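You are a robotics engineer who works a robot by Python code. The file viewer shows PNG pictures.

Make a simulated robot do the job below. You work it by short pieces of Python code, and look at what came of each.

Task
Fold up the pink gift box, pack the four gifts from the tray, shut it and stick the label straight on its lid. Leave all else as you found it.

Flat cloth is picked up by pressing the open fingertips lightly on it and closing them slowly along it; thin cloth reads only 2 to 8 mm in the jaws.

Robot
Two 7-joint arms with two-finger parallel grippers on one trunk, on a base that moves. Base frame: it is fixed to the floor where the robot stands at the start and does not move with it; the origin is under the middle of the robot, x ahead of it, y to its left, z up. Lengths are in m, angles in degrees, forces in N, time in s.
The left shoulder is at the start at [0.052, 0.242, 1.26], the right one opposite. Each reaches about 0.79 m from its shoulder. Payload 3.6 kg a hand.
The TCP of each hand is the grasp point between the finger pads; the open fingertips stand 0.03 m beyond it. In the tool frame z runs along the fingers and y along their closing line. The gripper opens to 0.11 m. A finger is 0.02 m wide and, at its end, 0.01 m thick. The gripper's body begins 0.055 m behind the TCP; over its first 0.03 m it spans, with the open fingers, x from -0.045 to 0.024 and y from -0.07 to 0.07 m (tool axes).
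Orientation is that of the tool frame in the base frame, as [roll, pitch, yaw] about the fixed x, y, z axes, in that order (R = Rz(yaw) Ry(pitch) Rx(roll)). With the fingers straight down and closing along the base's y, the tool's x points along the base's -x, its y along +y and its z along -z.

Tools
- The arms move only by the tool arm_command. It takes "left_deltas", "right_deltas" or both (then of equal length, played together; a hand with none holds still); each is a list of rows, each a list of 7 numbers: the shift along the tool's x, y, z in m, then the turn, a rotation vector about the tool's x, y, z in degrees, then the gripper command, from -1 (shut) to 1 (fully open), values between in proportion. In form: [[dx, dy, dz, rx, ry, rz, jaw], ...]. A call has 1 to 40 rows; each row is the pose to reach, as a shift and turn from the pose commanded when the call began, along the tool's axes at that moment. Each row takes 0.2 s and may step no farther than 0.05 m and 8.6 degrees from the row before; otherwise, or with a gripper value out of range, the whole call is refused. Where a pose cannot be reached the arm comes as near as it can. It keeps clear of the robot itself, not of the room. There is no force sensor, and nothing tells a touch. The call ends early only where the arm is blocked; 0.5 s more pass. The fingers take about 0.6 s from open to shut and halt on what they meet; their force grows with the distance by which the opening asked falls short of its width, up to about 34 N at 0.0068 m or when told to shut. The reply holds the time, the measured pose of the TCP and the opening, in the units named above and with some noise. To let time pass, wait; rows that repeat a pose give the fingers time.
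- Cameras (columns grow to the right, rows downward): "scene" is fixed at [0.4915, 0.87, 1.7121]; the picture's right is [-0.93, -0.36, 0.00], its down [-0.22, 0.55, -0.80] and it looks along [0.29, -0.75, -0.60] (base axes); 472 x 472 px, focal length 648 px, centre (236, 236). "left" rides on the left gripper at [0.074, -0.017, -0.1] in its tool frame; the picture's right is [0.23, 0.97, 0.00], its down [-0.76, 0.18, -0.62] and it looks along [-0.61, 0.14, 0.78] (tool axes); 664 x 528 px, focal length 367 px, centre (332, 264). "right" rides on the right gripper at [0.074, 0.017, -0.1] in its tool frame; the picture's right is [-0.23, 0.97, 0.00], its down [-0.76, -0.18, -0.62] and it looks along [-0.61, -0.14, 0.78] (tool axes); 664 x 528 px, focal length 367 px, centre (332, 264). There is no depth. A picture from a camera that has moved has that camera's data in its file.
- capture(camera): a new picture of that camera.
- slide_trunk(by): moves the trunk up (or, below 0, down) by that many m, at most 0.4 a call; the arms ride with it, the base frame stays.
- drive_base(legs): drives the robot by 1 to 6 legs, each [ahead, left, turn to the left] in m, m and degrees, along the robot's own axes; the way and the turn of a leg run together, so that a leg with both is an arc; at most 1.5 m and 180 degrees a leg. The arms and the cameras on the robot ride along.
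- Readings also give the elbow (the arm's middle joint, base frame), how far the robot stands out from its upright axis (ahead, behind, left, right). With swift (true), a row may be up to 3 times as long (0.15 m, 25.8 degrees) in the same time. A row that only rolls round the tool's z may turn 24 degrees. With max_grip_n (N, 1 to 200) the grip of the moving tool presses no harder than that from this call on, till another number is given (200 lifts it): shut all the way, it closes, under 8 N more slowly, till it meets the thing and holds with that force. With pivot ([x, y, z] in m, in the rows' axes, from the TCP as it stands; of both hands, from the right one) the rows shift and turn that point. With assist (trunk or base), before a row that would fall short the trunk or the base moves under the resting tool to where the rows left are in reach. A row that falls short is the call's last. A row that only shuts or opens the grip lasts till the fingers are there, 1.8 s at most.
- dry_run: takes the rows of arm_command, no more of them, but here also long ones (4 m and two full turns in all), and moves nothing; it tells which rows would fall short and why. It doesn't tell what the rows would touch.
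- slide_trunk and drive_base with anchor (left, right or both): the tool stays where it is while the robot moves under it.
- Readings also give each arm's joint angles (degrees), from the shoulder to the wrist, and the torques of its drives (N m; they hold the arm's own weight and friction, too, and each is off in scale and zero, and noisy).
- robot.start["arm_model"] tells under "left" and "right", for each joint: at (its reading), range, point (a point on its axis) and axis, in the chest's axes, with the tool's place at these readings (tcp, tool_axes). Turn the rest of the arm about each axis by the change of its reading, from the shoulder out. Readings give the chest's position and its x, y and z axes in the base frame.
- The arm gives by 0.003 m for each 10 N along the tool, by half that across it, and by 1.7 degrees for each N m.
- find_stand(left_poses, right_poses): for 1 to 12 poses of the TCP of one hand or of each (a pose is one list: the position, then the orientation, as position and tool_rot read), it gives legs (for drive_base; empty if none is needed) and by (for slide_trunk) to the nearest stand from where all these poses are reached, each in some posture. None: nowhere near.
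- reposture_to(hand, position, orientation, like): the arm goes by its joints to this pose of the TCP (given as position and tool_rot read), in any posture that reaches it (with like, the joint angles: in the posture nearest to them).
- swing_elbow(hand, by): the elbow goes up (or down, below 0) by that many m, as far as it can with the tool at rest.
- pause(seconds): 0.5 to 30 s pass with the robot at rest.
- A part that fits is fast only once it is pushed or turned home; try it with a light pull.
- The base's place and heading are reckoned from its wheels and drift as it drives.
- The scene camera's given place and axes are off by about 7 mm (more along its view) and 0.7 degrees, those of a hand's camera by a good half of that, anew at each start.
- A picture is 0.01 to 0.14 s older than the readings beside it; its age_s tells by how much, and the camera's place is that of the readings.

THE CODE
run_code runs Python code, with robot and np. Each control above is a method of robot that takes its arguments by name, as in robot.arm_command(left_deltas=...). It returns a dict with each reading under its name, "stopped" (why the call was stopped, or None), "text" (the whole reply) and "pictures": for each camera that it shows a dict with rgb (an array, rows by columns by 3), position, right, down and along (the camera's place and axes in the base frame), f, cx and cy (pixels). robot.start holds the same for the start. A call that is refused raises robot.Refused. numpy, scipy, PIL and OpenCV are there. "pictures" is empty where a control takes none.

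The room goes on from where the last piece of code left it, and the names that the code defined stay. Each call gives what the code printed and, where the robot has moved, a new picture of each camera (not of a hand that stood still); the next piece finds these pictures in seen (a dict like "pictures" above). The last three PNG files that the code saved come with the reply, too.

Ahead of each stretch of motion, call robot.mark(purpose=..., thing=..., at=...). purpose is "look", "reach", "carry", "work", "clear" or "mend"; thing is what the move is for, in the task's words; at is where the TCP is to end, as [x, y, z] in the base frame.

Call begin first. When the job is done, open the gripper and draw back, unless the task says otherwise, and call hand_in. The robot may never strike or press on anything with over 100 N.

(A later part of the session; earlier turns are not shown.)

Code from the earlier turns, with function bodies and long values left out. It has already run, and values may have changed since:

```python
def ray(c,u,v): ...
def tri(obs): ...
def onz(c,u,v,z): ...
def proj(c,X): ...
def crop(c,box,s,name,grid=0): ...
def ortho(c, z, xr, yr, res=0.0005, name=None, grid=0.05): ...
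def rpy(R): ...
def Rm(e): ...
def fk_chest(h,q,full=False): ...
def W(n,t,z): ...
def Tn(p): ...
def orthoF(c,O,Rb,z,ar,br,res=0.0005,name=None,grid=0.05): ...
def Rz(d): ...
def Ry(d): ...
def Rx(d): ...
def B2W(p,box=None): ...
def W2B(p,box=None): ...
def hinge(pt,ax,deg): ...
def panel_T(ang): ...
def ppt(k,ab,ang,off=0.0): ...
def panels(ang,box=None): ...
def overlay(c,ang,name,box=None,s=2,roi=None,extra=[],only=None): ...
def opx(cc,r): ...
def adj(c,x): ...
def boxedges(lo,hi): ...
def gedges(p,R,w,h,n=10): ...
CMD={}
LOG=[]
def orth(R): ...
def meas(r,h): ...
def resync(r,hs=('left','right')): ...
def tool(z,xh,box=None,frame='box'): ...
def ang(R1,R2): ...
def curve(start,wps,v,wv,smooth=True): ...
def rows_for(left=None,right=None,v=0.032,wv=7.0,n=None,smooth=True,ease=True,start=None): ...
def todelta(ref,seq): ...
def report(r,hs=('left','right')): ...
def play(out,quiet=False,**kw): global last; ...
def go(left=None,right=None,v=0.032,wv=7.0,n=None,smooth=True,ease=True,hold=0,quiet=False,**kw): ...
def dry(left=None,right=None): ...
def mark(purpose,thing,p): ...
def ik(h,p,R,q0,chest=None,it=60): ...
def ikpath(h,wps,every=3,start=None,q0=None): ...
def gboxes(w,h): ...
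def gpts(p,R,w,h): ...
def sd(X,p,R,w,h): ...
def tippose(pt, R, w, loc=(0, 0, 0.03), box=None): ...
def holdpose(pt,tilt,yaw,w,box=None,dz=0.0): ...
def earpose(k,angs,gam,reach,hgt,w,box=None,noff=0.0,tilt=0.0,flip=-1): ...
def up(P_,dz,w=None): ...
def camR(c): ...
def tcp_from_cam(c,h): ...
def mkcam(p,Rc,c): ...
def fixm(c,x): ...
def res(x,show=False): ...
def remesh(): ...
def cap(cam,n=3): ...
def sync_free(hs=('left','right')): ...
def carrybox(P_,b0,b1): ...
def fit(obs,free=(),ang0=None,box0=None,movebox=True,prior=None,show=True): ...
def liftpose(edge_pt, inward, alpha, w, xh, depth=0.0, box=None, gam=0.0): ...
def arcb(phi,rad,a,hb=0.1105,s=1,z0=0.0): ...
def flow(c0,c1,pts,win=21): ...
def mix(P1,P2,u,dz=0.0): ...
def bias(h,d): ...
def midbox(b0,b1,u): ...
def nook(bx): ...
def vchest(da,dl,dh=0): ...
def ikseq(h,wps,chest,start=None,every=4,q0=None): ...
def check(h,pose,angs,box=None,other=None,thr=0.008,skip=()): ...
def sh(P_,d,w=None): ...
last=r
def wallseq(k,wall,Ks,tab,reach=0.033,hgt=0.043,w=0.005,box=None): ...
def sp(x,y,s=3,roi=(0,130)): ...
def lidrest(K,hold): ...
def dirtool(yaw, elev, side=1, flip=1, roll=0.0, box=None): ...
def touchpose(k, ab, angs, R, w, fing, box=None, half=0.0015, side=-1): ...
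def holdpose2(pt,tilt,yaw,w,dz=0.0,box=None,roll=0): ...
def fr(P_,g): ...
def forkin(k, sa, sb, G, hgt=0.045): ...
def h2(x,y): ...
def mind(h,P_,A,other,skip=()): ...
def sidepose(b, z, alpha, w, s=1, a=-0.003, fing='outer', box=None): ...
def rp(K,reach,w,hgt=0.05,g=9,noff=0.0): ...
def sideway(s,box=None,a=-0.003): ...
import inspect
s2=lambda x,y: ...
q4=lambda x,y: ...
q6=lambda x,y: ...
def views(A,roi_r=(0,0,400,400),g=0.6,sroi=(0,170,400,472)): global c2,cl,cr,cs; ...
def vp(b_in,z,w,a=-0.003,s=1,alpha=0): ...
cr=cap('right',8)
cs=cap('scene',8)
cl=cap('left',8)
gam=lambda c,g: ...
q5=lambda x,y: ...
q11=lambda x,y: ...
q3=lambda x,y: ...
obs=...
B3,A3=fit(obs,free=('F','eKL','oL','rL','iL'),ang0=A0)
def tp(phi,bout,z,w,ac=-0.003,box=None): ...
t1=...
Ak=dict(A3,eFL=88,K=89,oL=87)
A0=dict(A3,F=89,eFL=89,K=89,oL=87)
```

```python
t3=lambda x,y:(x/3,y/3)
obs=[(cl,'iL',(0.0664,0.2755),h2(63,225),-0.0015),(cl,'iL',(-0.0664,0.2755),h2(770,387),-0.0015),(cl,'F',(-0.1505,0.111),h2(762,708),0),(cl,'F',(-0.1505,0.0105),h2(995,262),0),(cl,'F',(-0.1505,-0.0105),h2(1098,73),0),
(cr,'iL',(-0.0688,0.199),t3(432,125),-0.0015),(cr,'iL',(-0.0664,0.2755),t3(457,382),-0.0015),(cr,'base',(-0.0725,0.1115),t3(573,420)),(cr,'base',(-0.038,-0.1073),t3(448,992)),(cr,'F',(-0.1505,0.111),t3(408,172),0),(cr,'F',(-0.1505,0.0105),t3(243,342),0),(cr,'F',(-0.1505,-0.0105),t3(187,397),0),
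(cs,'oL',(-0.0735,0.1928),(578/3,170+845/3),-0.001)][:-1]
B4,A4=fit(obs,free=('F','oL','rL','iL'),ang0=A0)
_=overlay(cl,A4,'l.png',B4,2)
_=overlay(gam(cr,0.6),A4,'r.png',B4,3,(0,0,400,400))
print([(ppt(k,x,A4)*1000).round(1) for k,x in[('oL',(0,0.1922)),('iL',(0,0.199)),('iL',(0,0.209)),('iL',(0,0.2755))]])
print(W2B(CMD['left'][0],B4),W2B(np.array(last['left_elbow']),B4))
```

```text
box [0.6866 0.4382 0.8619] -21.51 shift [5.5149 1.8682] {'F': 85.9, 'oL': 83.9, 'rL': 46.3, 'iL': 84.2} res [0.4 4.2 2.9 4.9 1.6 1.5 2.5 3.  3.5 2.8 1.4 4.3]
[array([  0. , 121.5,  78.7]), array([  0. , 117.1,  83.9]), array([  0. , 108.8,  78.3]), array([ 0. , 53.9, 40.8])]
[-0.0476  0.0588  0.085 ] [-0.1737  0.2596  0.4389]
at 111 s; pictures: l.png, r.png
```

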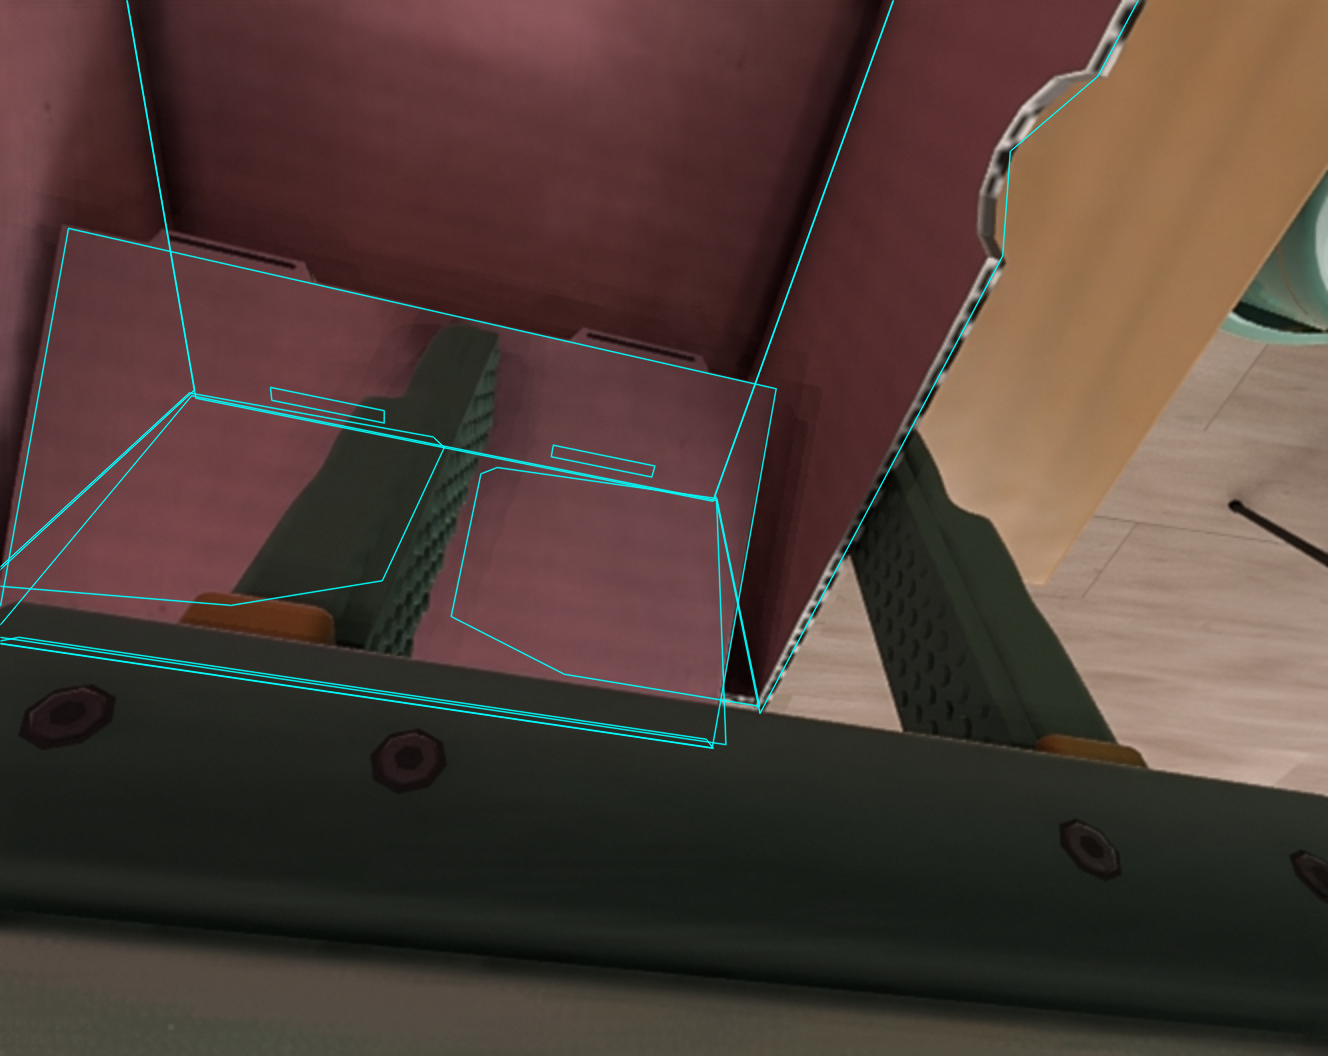

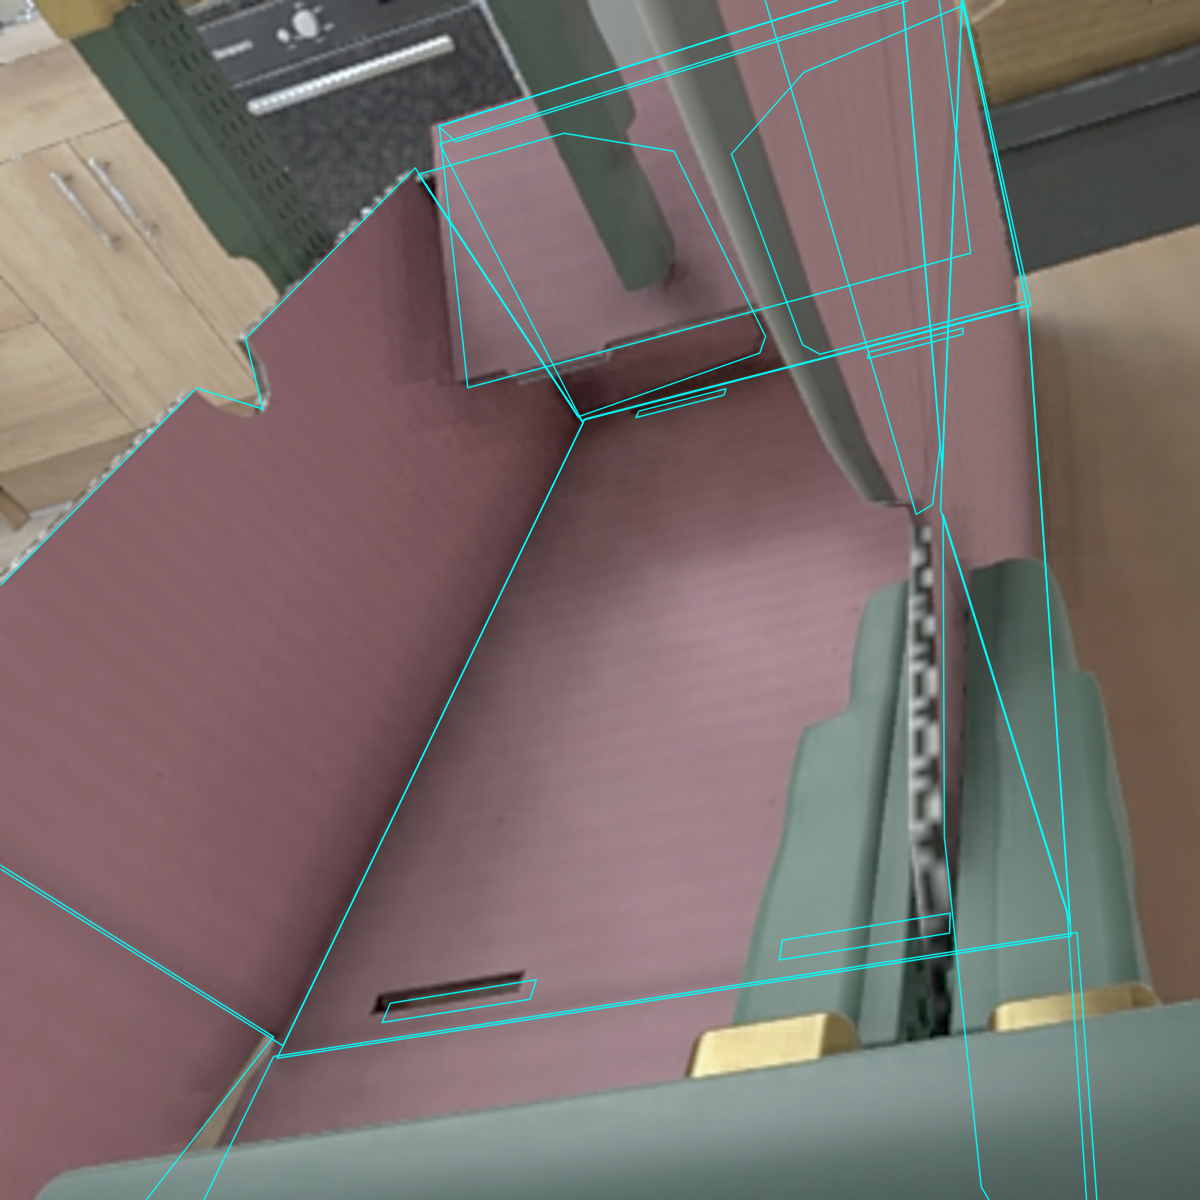

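```python
BOX=B4
t2=[tp(90,0.0685,0.049,0.0675,ac=-0.0072),tp(90,0.0705,0.043,0.0675,ac=-0.006)]
mark('work','left inner wall of the pink gift box',t2[-1][0])
r=go(left=t2,v=0.006,n=3)
A0=dict(A4,F=88,oL=87,rL=56,iL=84)
views(A0)
```

```text
t 111.7 rows 3
left box [-0.0458  0.0586  0.0726] err(box) [-1.1 -2.  -0.4] rot 0.4 w 0.0676 q [128.9, 9.8, -132.7, 101.0, 134.3, -61.2, 171.2] tq [15.45, 1.88, 4.18, -2.91, -0.12, -0.03, -0.17]
right box [ 0.0713 -0.1304  0.0549] err(box) [1.5 1.  0.2] rot 0.4 w 0.0026 q [73.3, 43.6, -85.7, 71.7, -28.9, 64.5, -124.0] tq [14.24, 2.31, 4.18, 1.14, -0.19, 0.05, 0.03]
at 112 s; pictures: scene, left, s.png, l.png, r.png
```

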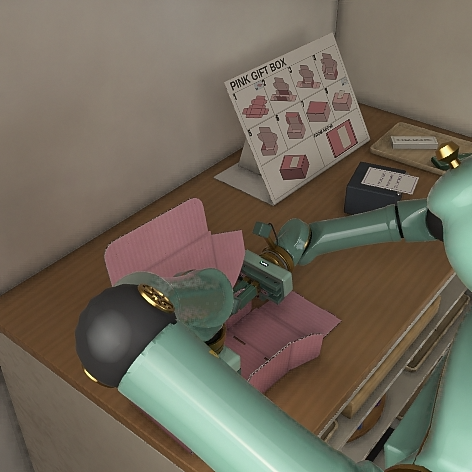

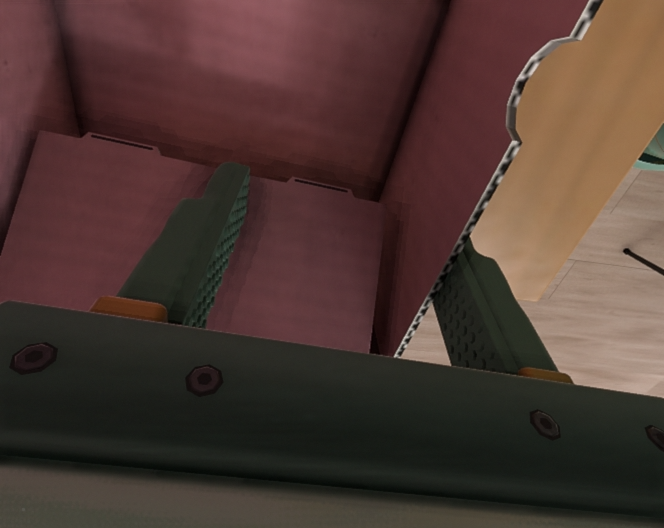

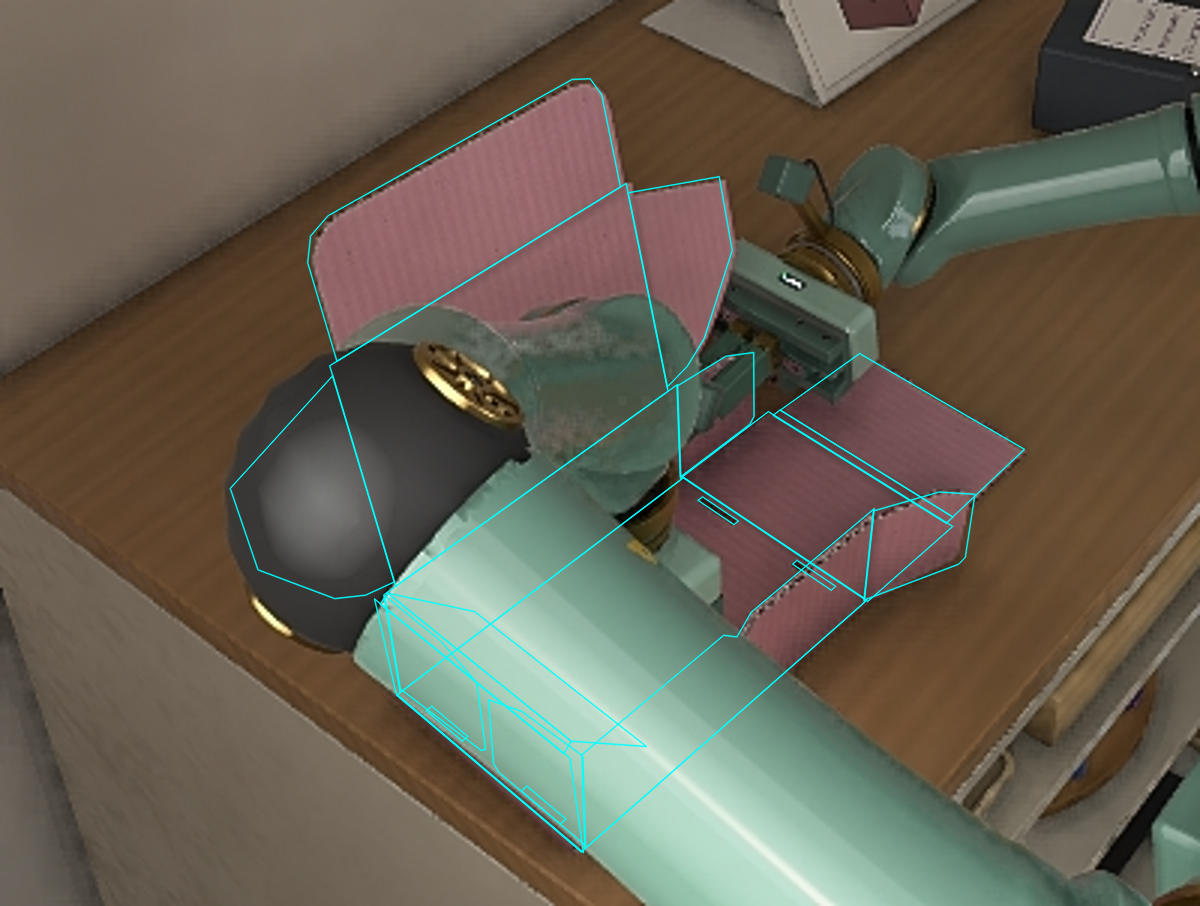

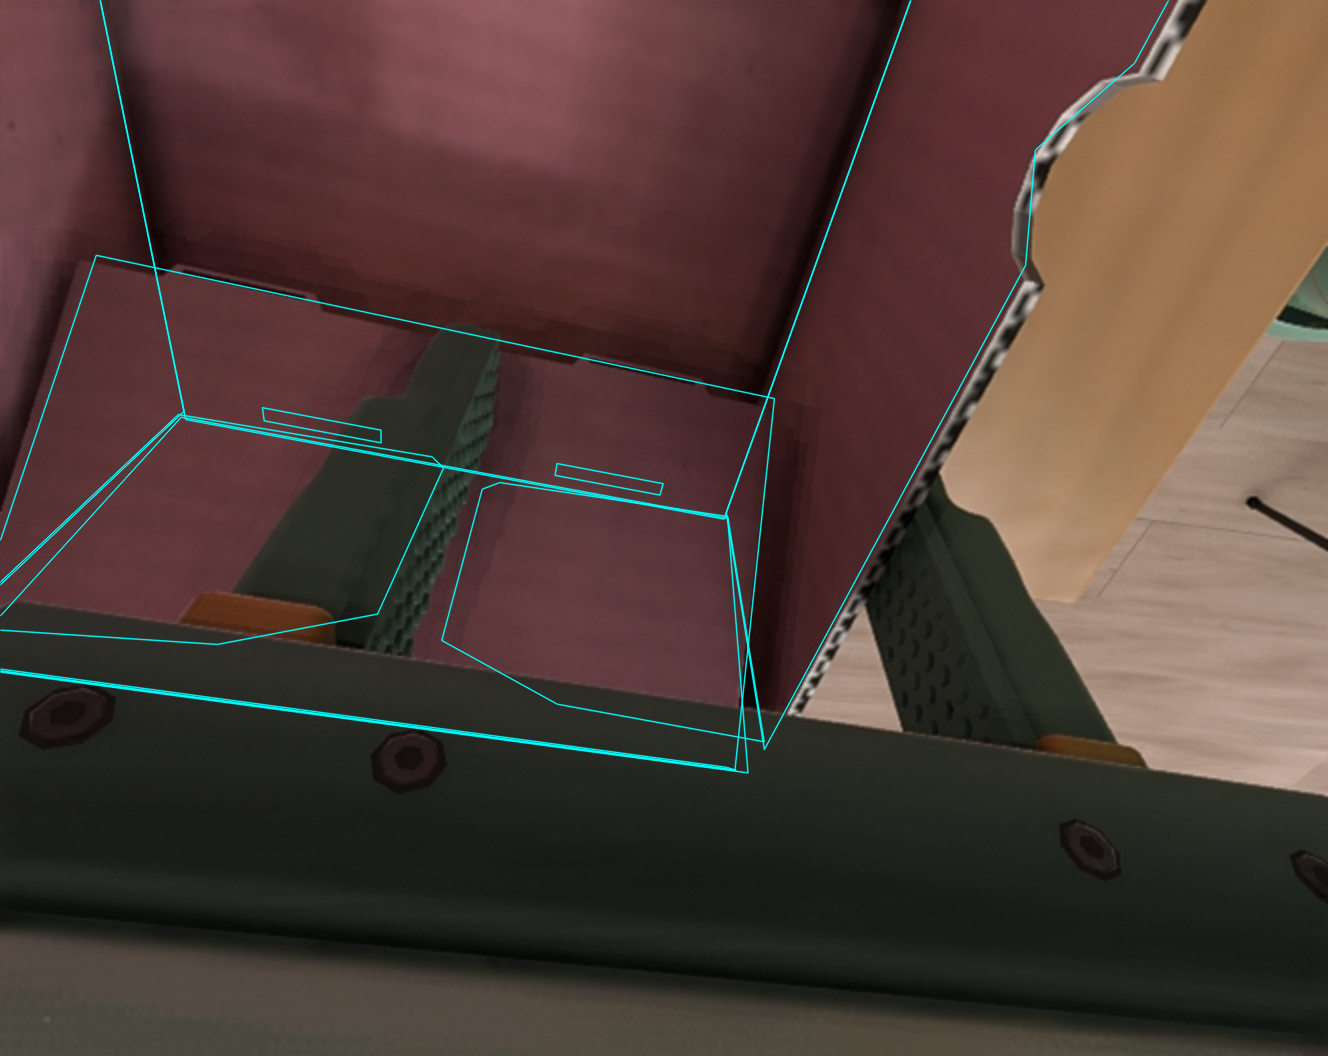

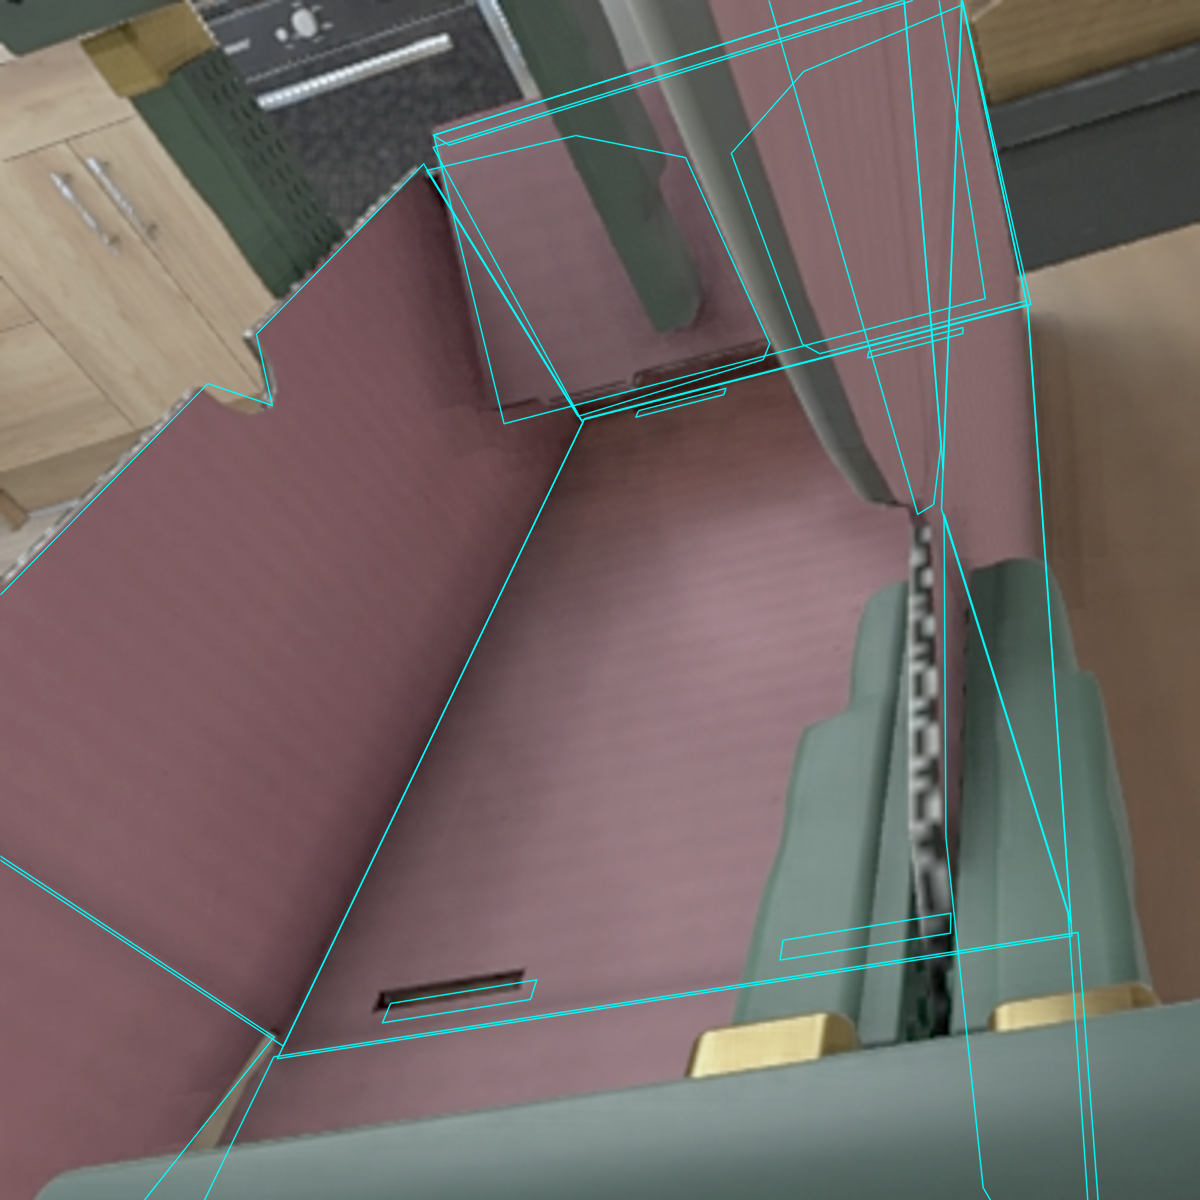

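```python
def err(h,r=None):
    p,R,w=meas(r or last,h);return (p-CMD[h][0])@Rz(BOX['yaw'])*1000
t3_=[tp(90,0.079,0.034,0.0675,ac=-0.005),tp(90,0.089,0.0275,0.0675,ac=-0.005),tp(90,0.097,0.025,0.0675,ac=-0.005)]
t4=[tp(90,0.103,0.023,0.0675,ac=-0.005),tp(90,0.108,0.020,0.0675,ac=-0.005)]
mark('work','left inner wall of the pink gift box',t4[-1][0])
r=go(left=t3_,v=0.009)
e=err('left')
if abs(e[1]+2)<2 and abs(e[2])<3:
    r=go(left=t4,v=0.006)
A0=dict(A4,F=88,oL=90,rL=90,iL=90)
views(A0)
print(last['text'])
```

```text
t 113.2 rows 5
left box [-0.0451  0.0846  0.0524] err(box) [-1.4 -2.4 -2.6] rot 0.1 w 0.0676 q [127.1, 13.1, -135.0, 102.2, 130.2, -59.0, 169.2] tq [16.04, 1.45, 4.17, -3.37, -0.06, -0.15, -0.11]
right box [ 0.0713 -0.1301  0.0549] err(box) [1.5 1.3 0.2] rot 0.4 w 0.0026 q [73.3, 43.6, -85.7, 71.8, -28.8, 64.4, -124.0] tq [14.34, 2.61, 4.59, 0.95, 0.08, 0.13, -0.02]
t 114.4 rows 4
left box [-0.0443  0.096   0.0492] err(box) [-0.6 -2.  -0.8] rot 0.1 w 0.0676 q [126.7, 14.6, -135.7, 102.7, 129.1, -58.4, 168.4] tq [16.56, 1.66, 3.56, -2.82, -0.18, -0.41, -0.04]
right box [ 0.0714 -0.1303  0.0558] err(box) [1.6 1.1 1.1] rot 0.5 w 0.0028 q [73.2, 43.6, -85.7, 71.9, -28.7, 64.1, -123.9] tq [14.05, 3.59, 4.99, 0.57, 0.17, 0.32, 0.04]
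time_s: 114.4
left_position: [0.7787, 0.3239, 0.9111]
left_tool_rot: [179.9, -0.1, -111.5]
left_opening: 0.0676
left_joint angles: [126.7, 14.6, -135.7, 102.7, 129.1, -58.4, 168.4]
left_joint torques: [16.56, 1.66, 3.56, -2.82, -0.18, -0.41, -0.04]
left_elbow: [0.7289, 0.5479, 1.2801]
right_position: [0.8033, 0.0709, 0.9177]
right_tool_rot: [-173.2, -81.3, 62.8]
right_opening: 0.0028
right_joint angles: [73.2, 43.6, -85.7, 71.9, -28.7, 64.1, -123.9]
right_joint torques: [14.05, 3.59, 4.99, 0.57, 0.17, 0.32, 0.04]
right_elbow: [0.4704, -0.1445, 1.0488]
left joints allow a turn about the tool's z of: [360.0, -10.0]
trunk travel left (down, up): [-0.275, 0.488]
robot x, y, heading: [0.2976, 0.3569, -15.7]
stands out: [0.617, 0.321, 0.369, 0.502]
chest position: [0.3574, 0.3401, 1.1604]
chest axes: [[0.9482, -0.2668, -0.1727], [0.2709, 0.9626, 0.0001], [0.1662, -0.0469, 0.985]]
at 114 s; pictures: scene, left, s.png, l.png, r.png
```

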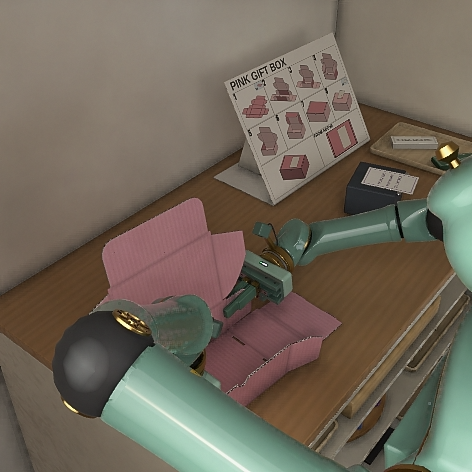

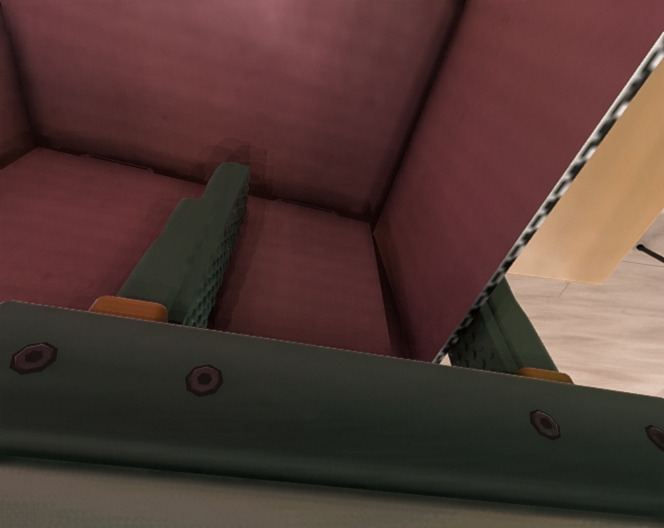

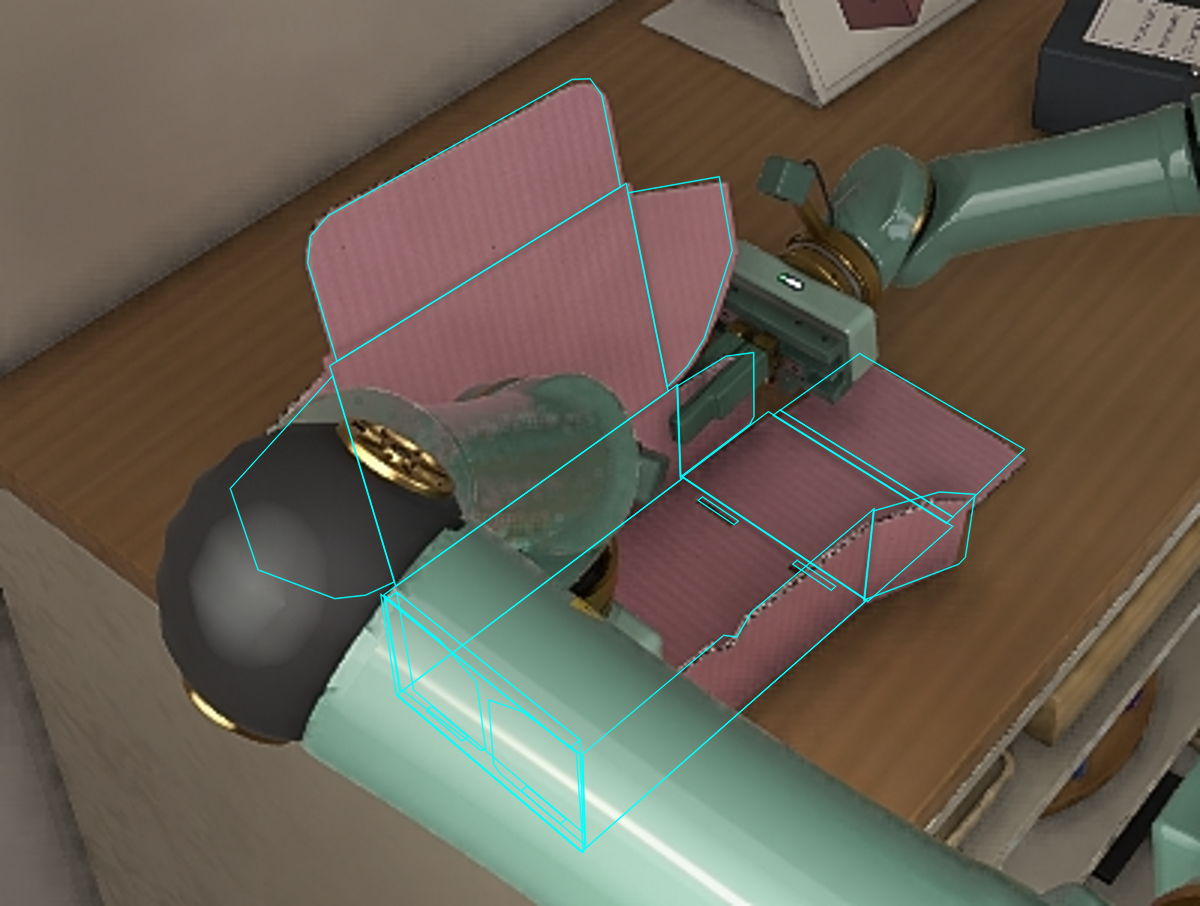

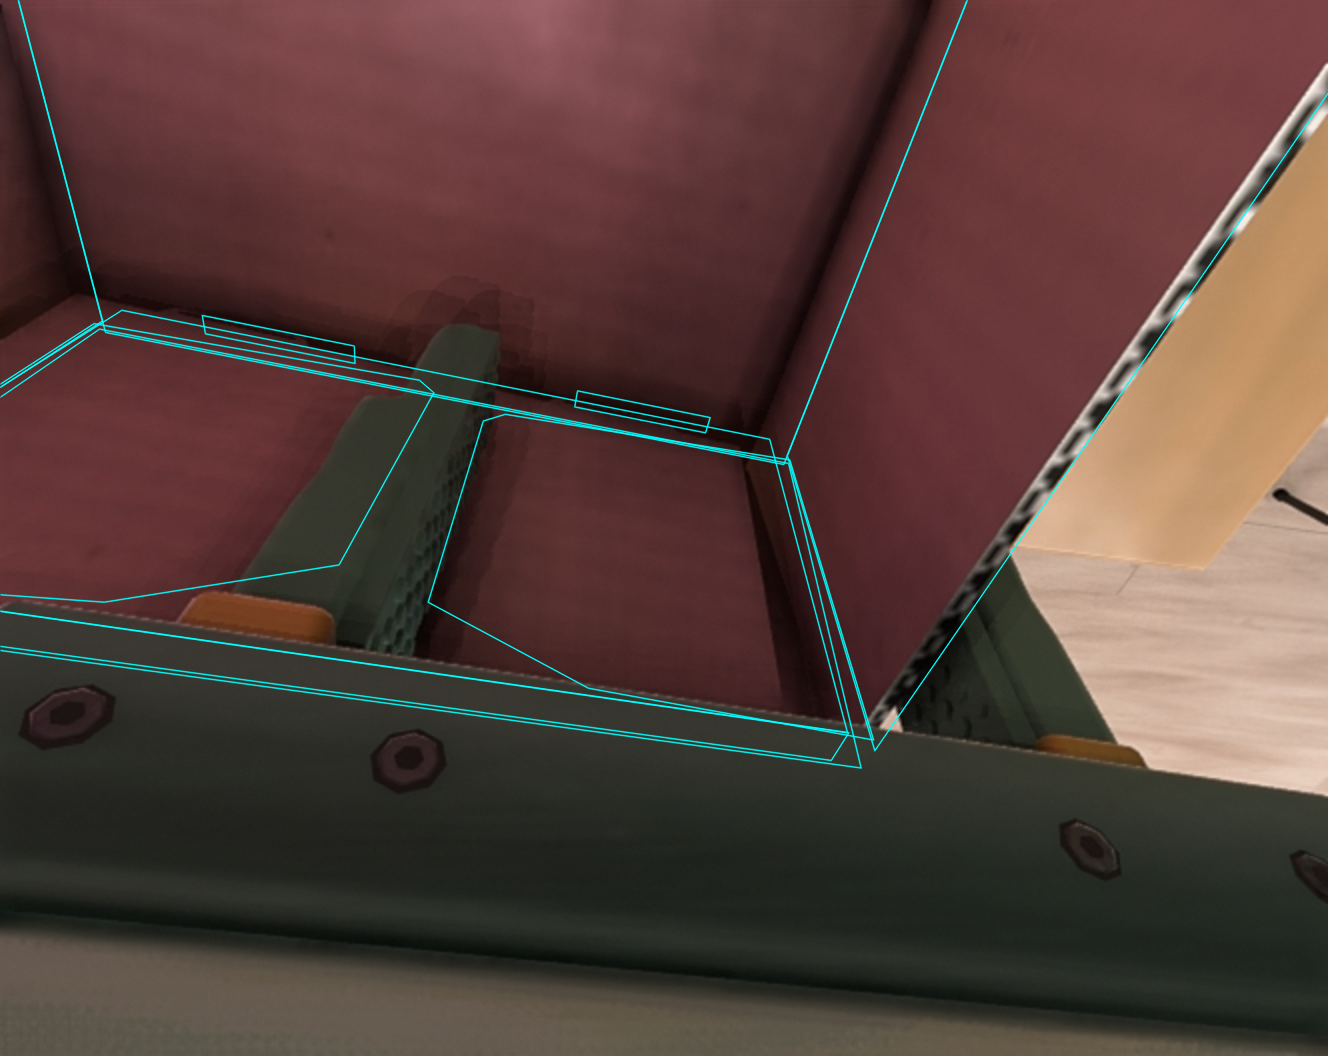

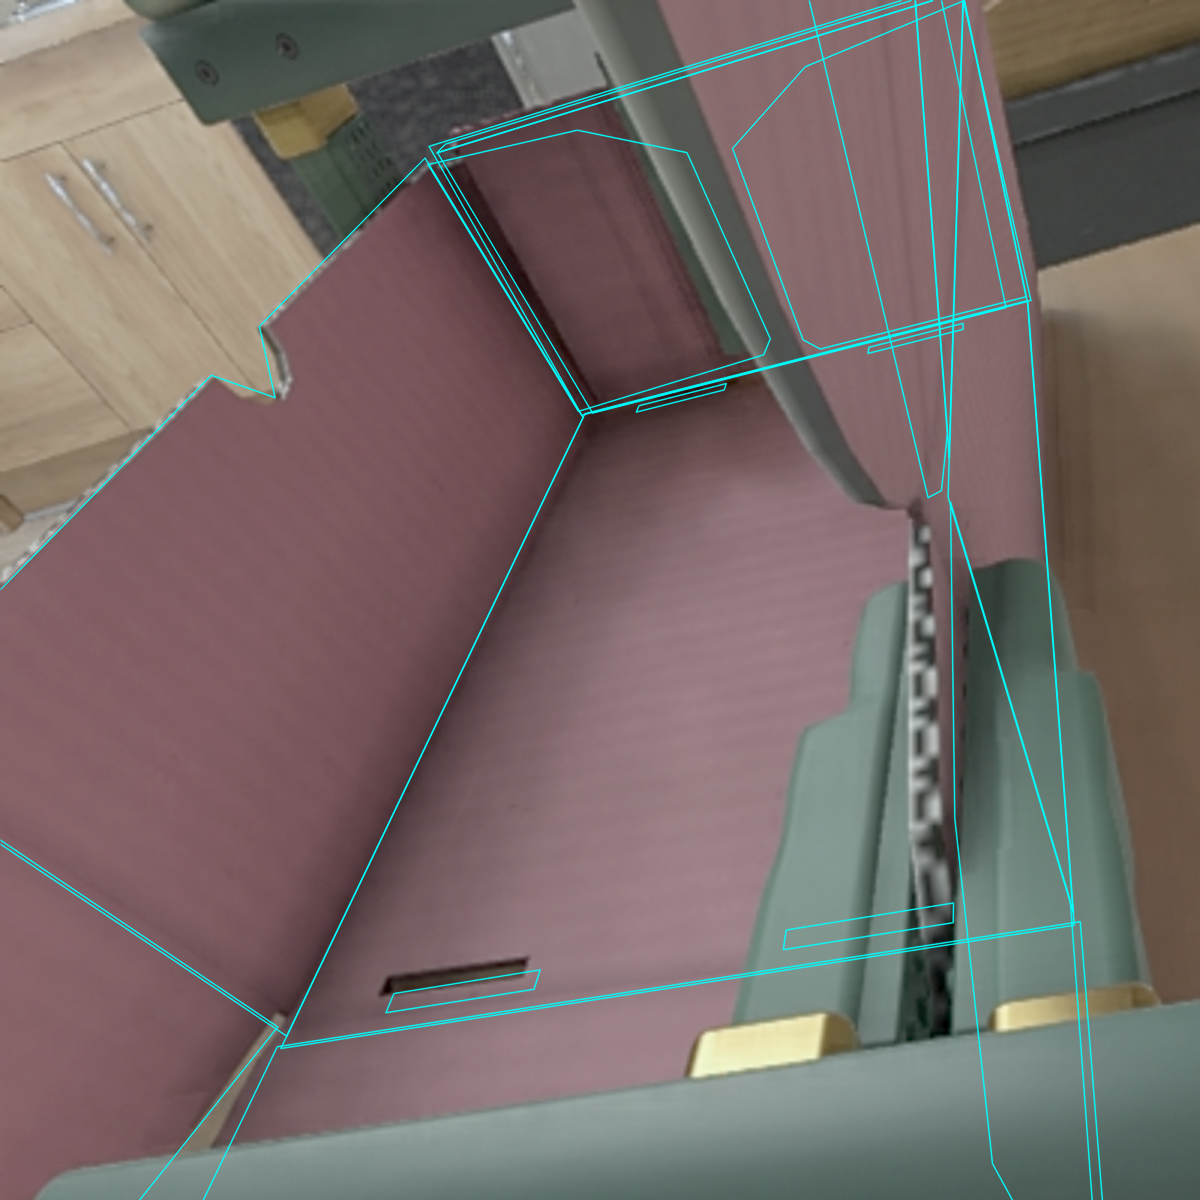

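```python
cr=cap('right',10);cl=cap('left',10)
crop(gam(cl,0.5),(20,110,400,270),4,'l.png',20)
crop(gam(cr,0.5),(130,20,290,160),7,'r.png',20)
print([ (l['time_s'],[k for k in l if k not in LOG[0]]) for l in LOG[-8:]])
```

```text
[(98.7, []), (102.1, []), (105.0, []), (106.6, []), (110.8, []), (111.7, []), (113.2, []), (114.4, [])]
at 114 s; pictures: l.png, r.png
```

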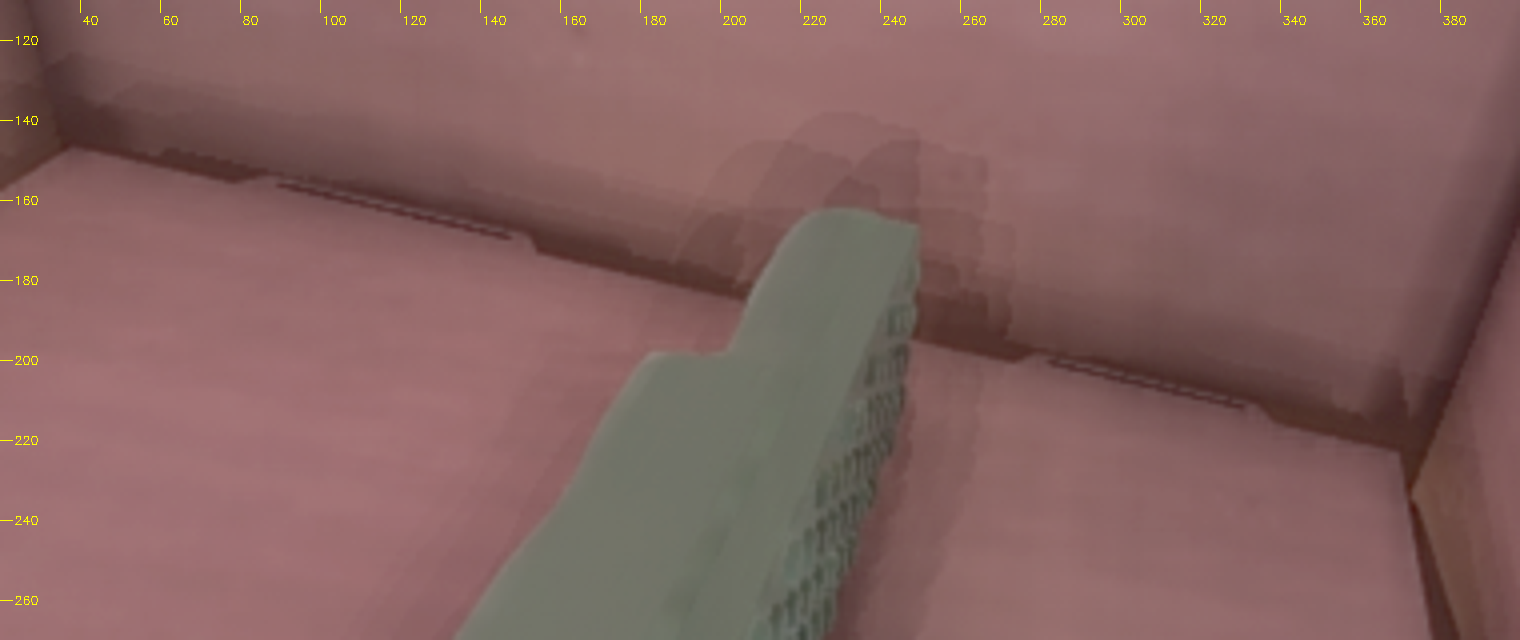

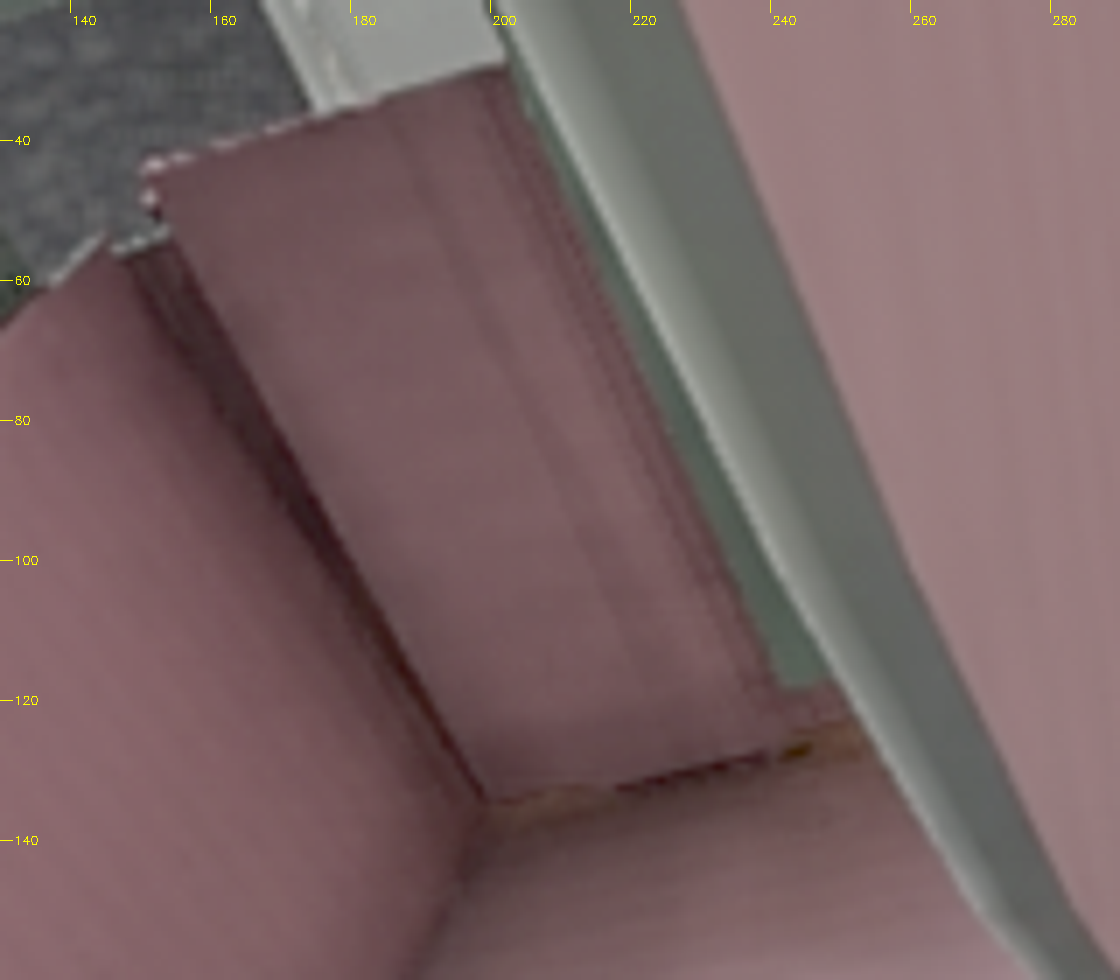

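```python
t5=[tp(90,0.112,0.0195,0.0675,ac=-0.0045),tp(90,0.113,0.014,0.0675,ac=-0.004),tp(90,0.113,0.007,0.0675,ac=-0.004)]
mark('work','tabs of the left wall of the pink gift box',t5[-1][0])
r=go(left=t5,v=0.005)
print(r['text'][-300:])
cr=cap('right',10);cl=cap('left',10)
crop(gam(cl,0.5),(0,90,400,280),4,'l.png',20)
crop(gam(cr,0.5),(130,20,290,160),7,'r.png',20)
```

```text
t 115.7 rows 5
left box [-0.0441  0.1003  0.0369] err(box) [-1.4 -2.8 -0.1] rot 0.7 w 0.0676 q [125.4, 14.5, -136.6, 102.5, 126.6, -57.0, 168.3] tq [14.47, 2.05, 1.4, -3.17, -0.14, -0.68, 0.17]
right box [ 0.0694 -0.1278  0.0558] err(box) [-0.4  3.7  1.1] rot 0.4 w 0.0028 q [73.2, 43.6, -85.7, 72.1, -28.7, 64.0, -123.8] tq [14.46, 4.98, 5.34, -0.84, 0.22, 0.18, 0.0]
ut the tool's z of: [360.0, -10.0]
trunk travel left (down, up): [-0.275, 0.488]
robot x, y, heading: [0.2976, 0.3569, -15.7]
stands out: [0.616, 0.321, 0.369, 0.502]
chest position: [0.357, 0.3402, 1.1604]
chest axes: [[0.9483, -0.2667, -0.1723], [0.2708, 0.9626, 0.0002], [0.1658, -0.0469, 0.9851]]
at 116 s; pictures: scene, left, l.png, r.png
```

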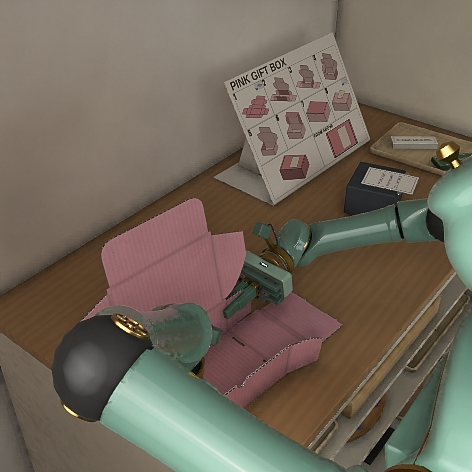

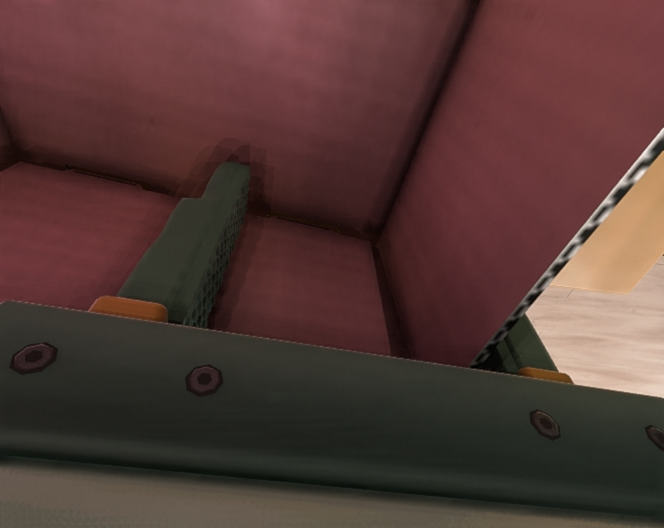

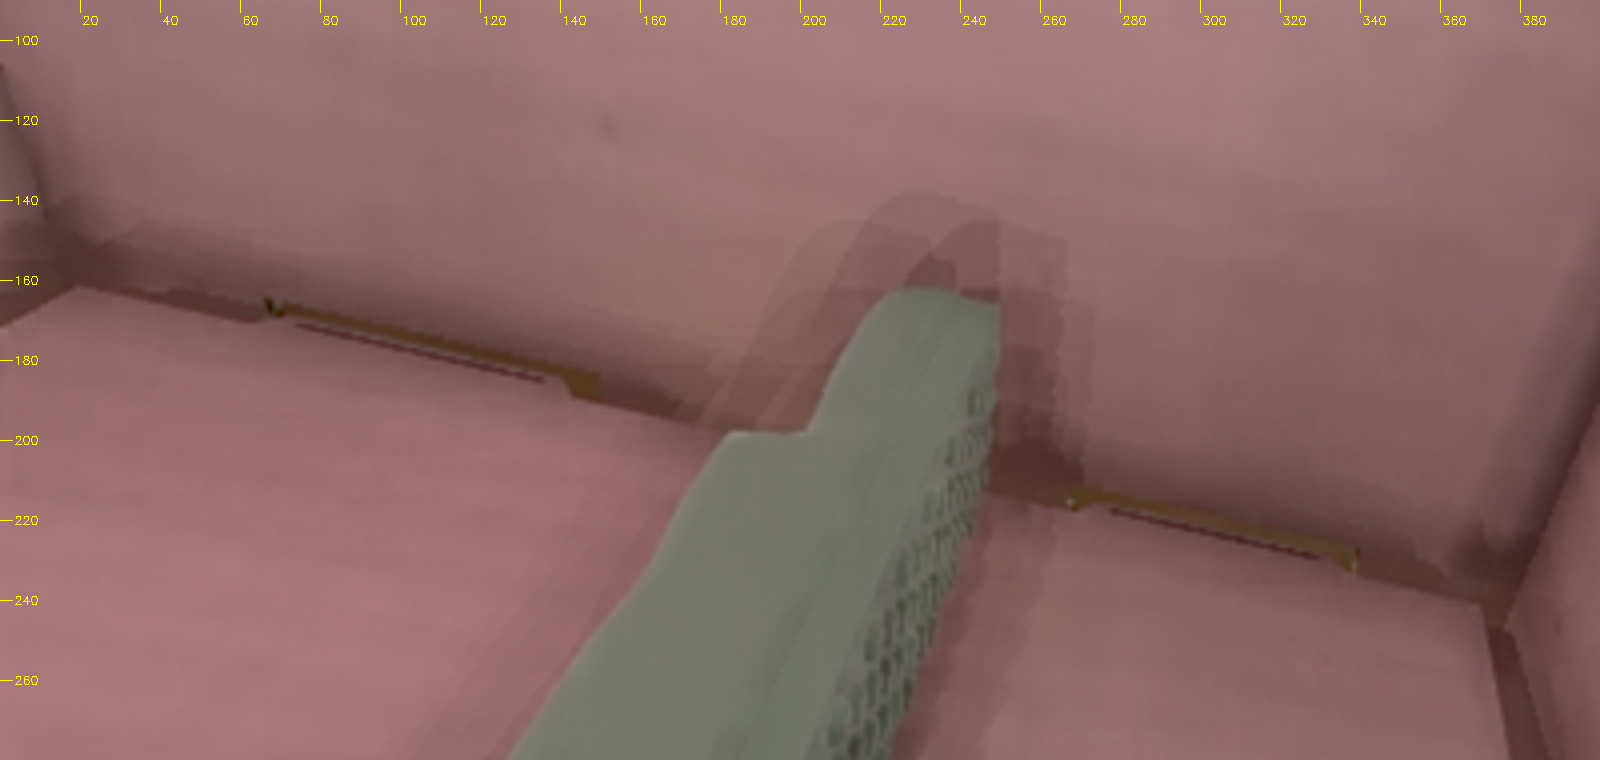

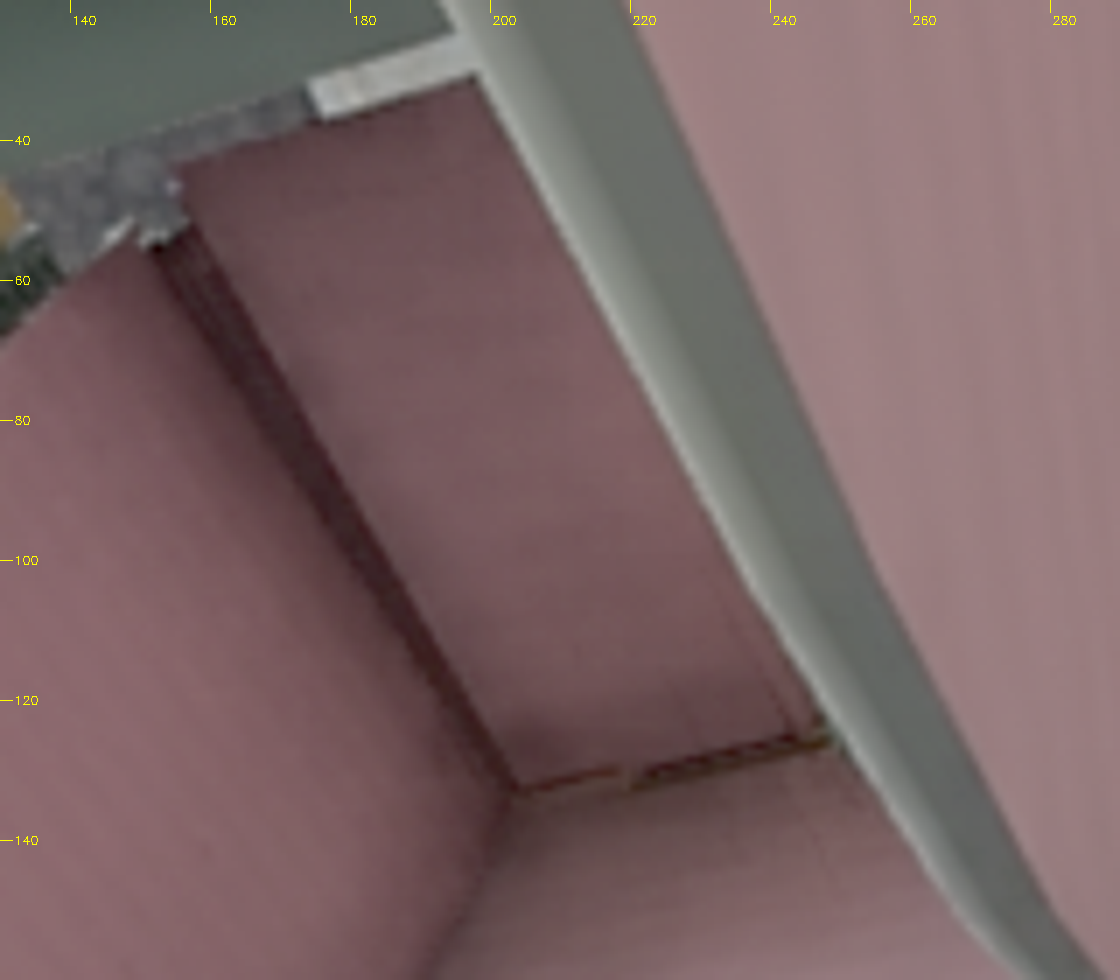

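```python
print(r['text'])
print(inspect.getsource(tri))
L4=lambda x,y:(x/4,90+y/4);R7=lambda x,y:(130+x/7,20+y/7)
# front bottom corner of the inner wall, slot ends, tab corner
for nm,a_,b_ in [('wall corner',L4(1480,602),R7(515,792)),('tab root',L4(1352,572),R7(620,766)),('slot front-inner',L4(1357,549),R7(632,790))]:
    print(nm,tri([cl,cr],[a_,b_]) if True else '')
```

```text
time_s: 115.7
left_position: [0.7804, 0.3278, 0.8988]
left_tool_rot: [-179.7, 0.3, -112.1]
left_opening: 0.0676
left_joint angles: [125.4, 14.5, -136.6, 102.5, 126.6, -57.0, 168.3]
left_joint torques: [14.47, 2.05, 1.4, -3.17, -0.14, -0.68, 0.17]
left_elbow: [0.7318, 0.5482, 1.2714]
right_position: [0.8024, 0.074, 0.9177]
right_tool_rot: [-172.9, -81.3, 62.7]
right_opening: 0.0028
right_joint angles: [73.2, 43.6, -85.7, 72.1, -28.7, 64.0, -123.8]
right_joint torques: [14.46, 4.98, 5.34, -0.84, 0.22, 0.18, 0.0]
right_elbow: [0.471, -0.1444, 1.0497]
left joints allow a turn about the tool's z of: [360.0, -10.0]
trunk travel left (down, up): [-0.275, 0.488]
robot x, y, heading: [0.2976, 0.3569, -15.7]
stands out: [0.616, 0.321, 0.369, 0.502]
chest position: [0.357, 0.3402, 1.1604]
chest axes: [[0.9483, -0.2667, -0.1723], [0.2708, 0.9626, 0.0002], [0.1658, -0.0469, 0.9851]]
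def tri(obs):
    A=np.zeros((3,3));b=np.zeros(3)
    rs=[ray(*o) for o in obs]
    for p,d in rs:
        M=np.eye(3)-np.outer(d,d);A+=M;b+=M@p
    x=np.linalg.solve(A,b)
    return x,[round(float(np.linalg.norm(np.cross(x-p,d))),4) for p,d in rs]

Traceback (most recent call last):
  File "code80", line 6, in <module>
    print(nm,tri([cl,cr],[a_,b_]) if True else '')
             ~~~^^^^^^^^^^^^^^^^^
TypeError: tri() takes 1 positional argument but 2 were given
at 116 s; pictures: none, as the robot has not moved
```

```python
for nm,a_,b_ in [('wall corner',L4(1480,602),R7(515,792)),('tab root',L4(1352,572),R7(620,766)),('slot front-inner',L4(1357,549),R7(632,790))]:
    x,e=tri([(cl,*a_),(cr,*b_)]) if len(inspect.signature(ray).parameters)==3 else tri([(cl,a_),(cr,b_)])
    print(nm,W2B(x)*1000,e)
crop(gam(cr,0.45),(190,110,260,145),20,'r.png',10)
crop(gam(cl,0.45),(250,195,390,260),11,'l.png',10)
```

```text
wall corner [-60.749  113.7913   2.8635] [0.0003, 0.0003]
tab root [-46.1175 113.629    2.5557] [0.0005, 0.0005]
slot front-inner [-46.225  113.0356  -0.8126] [0.0008, 0.0008]
at 116 s; pictures: r.png, l.png
```

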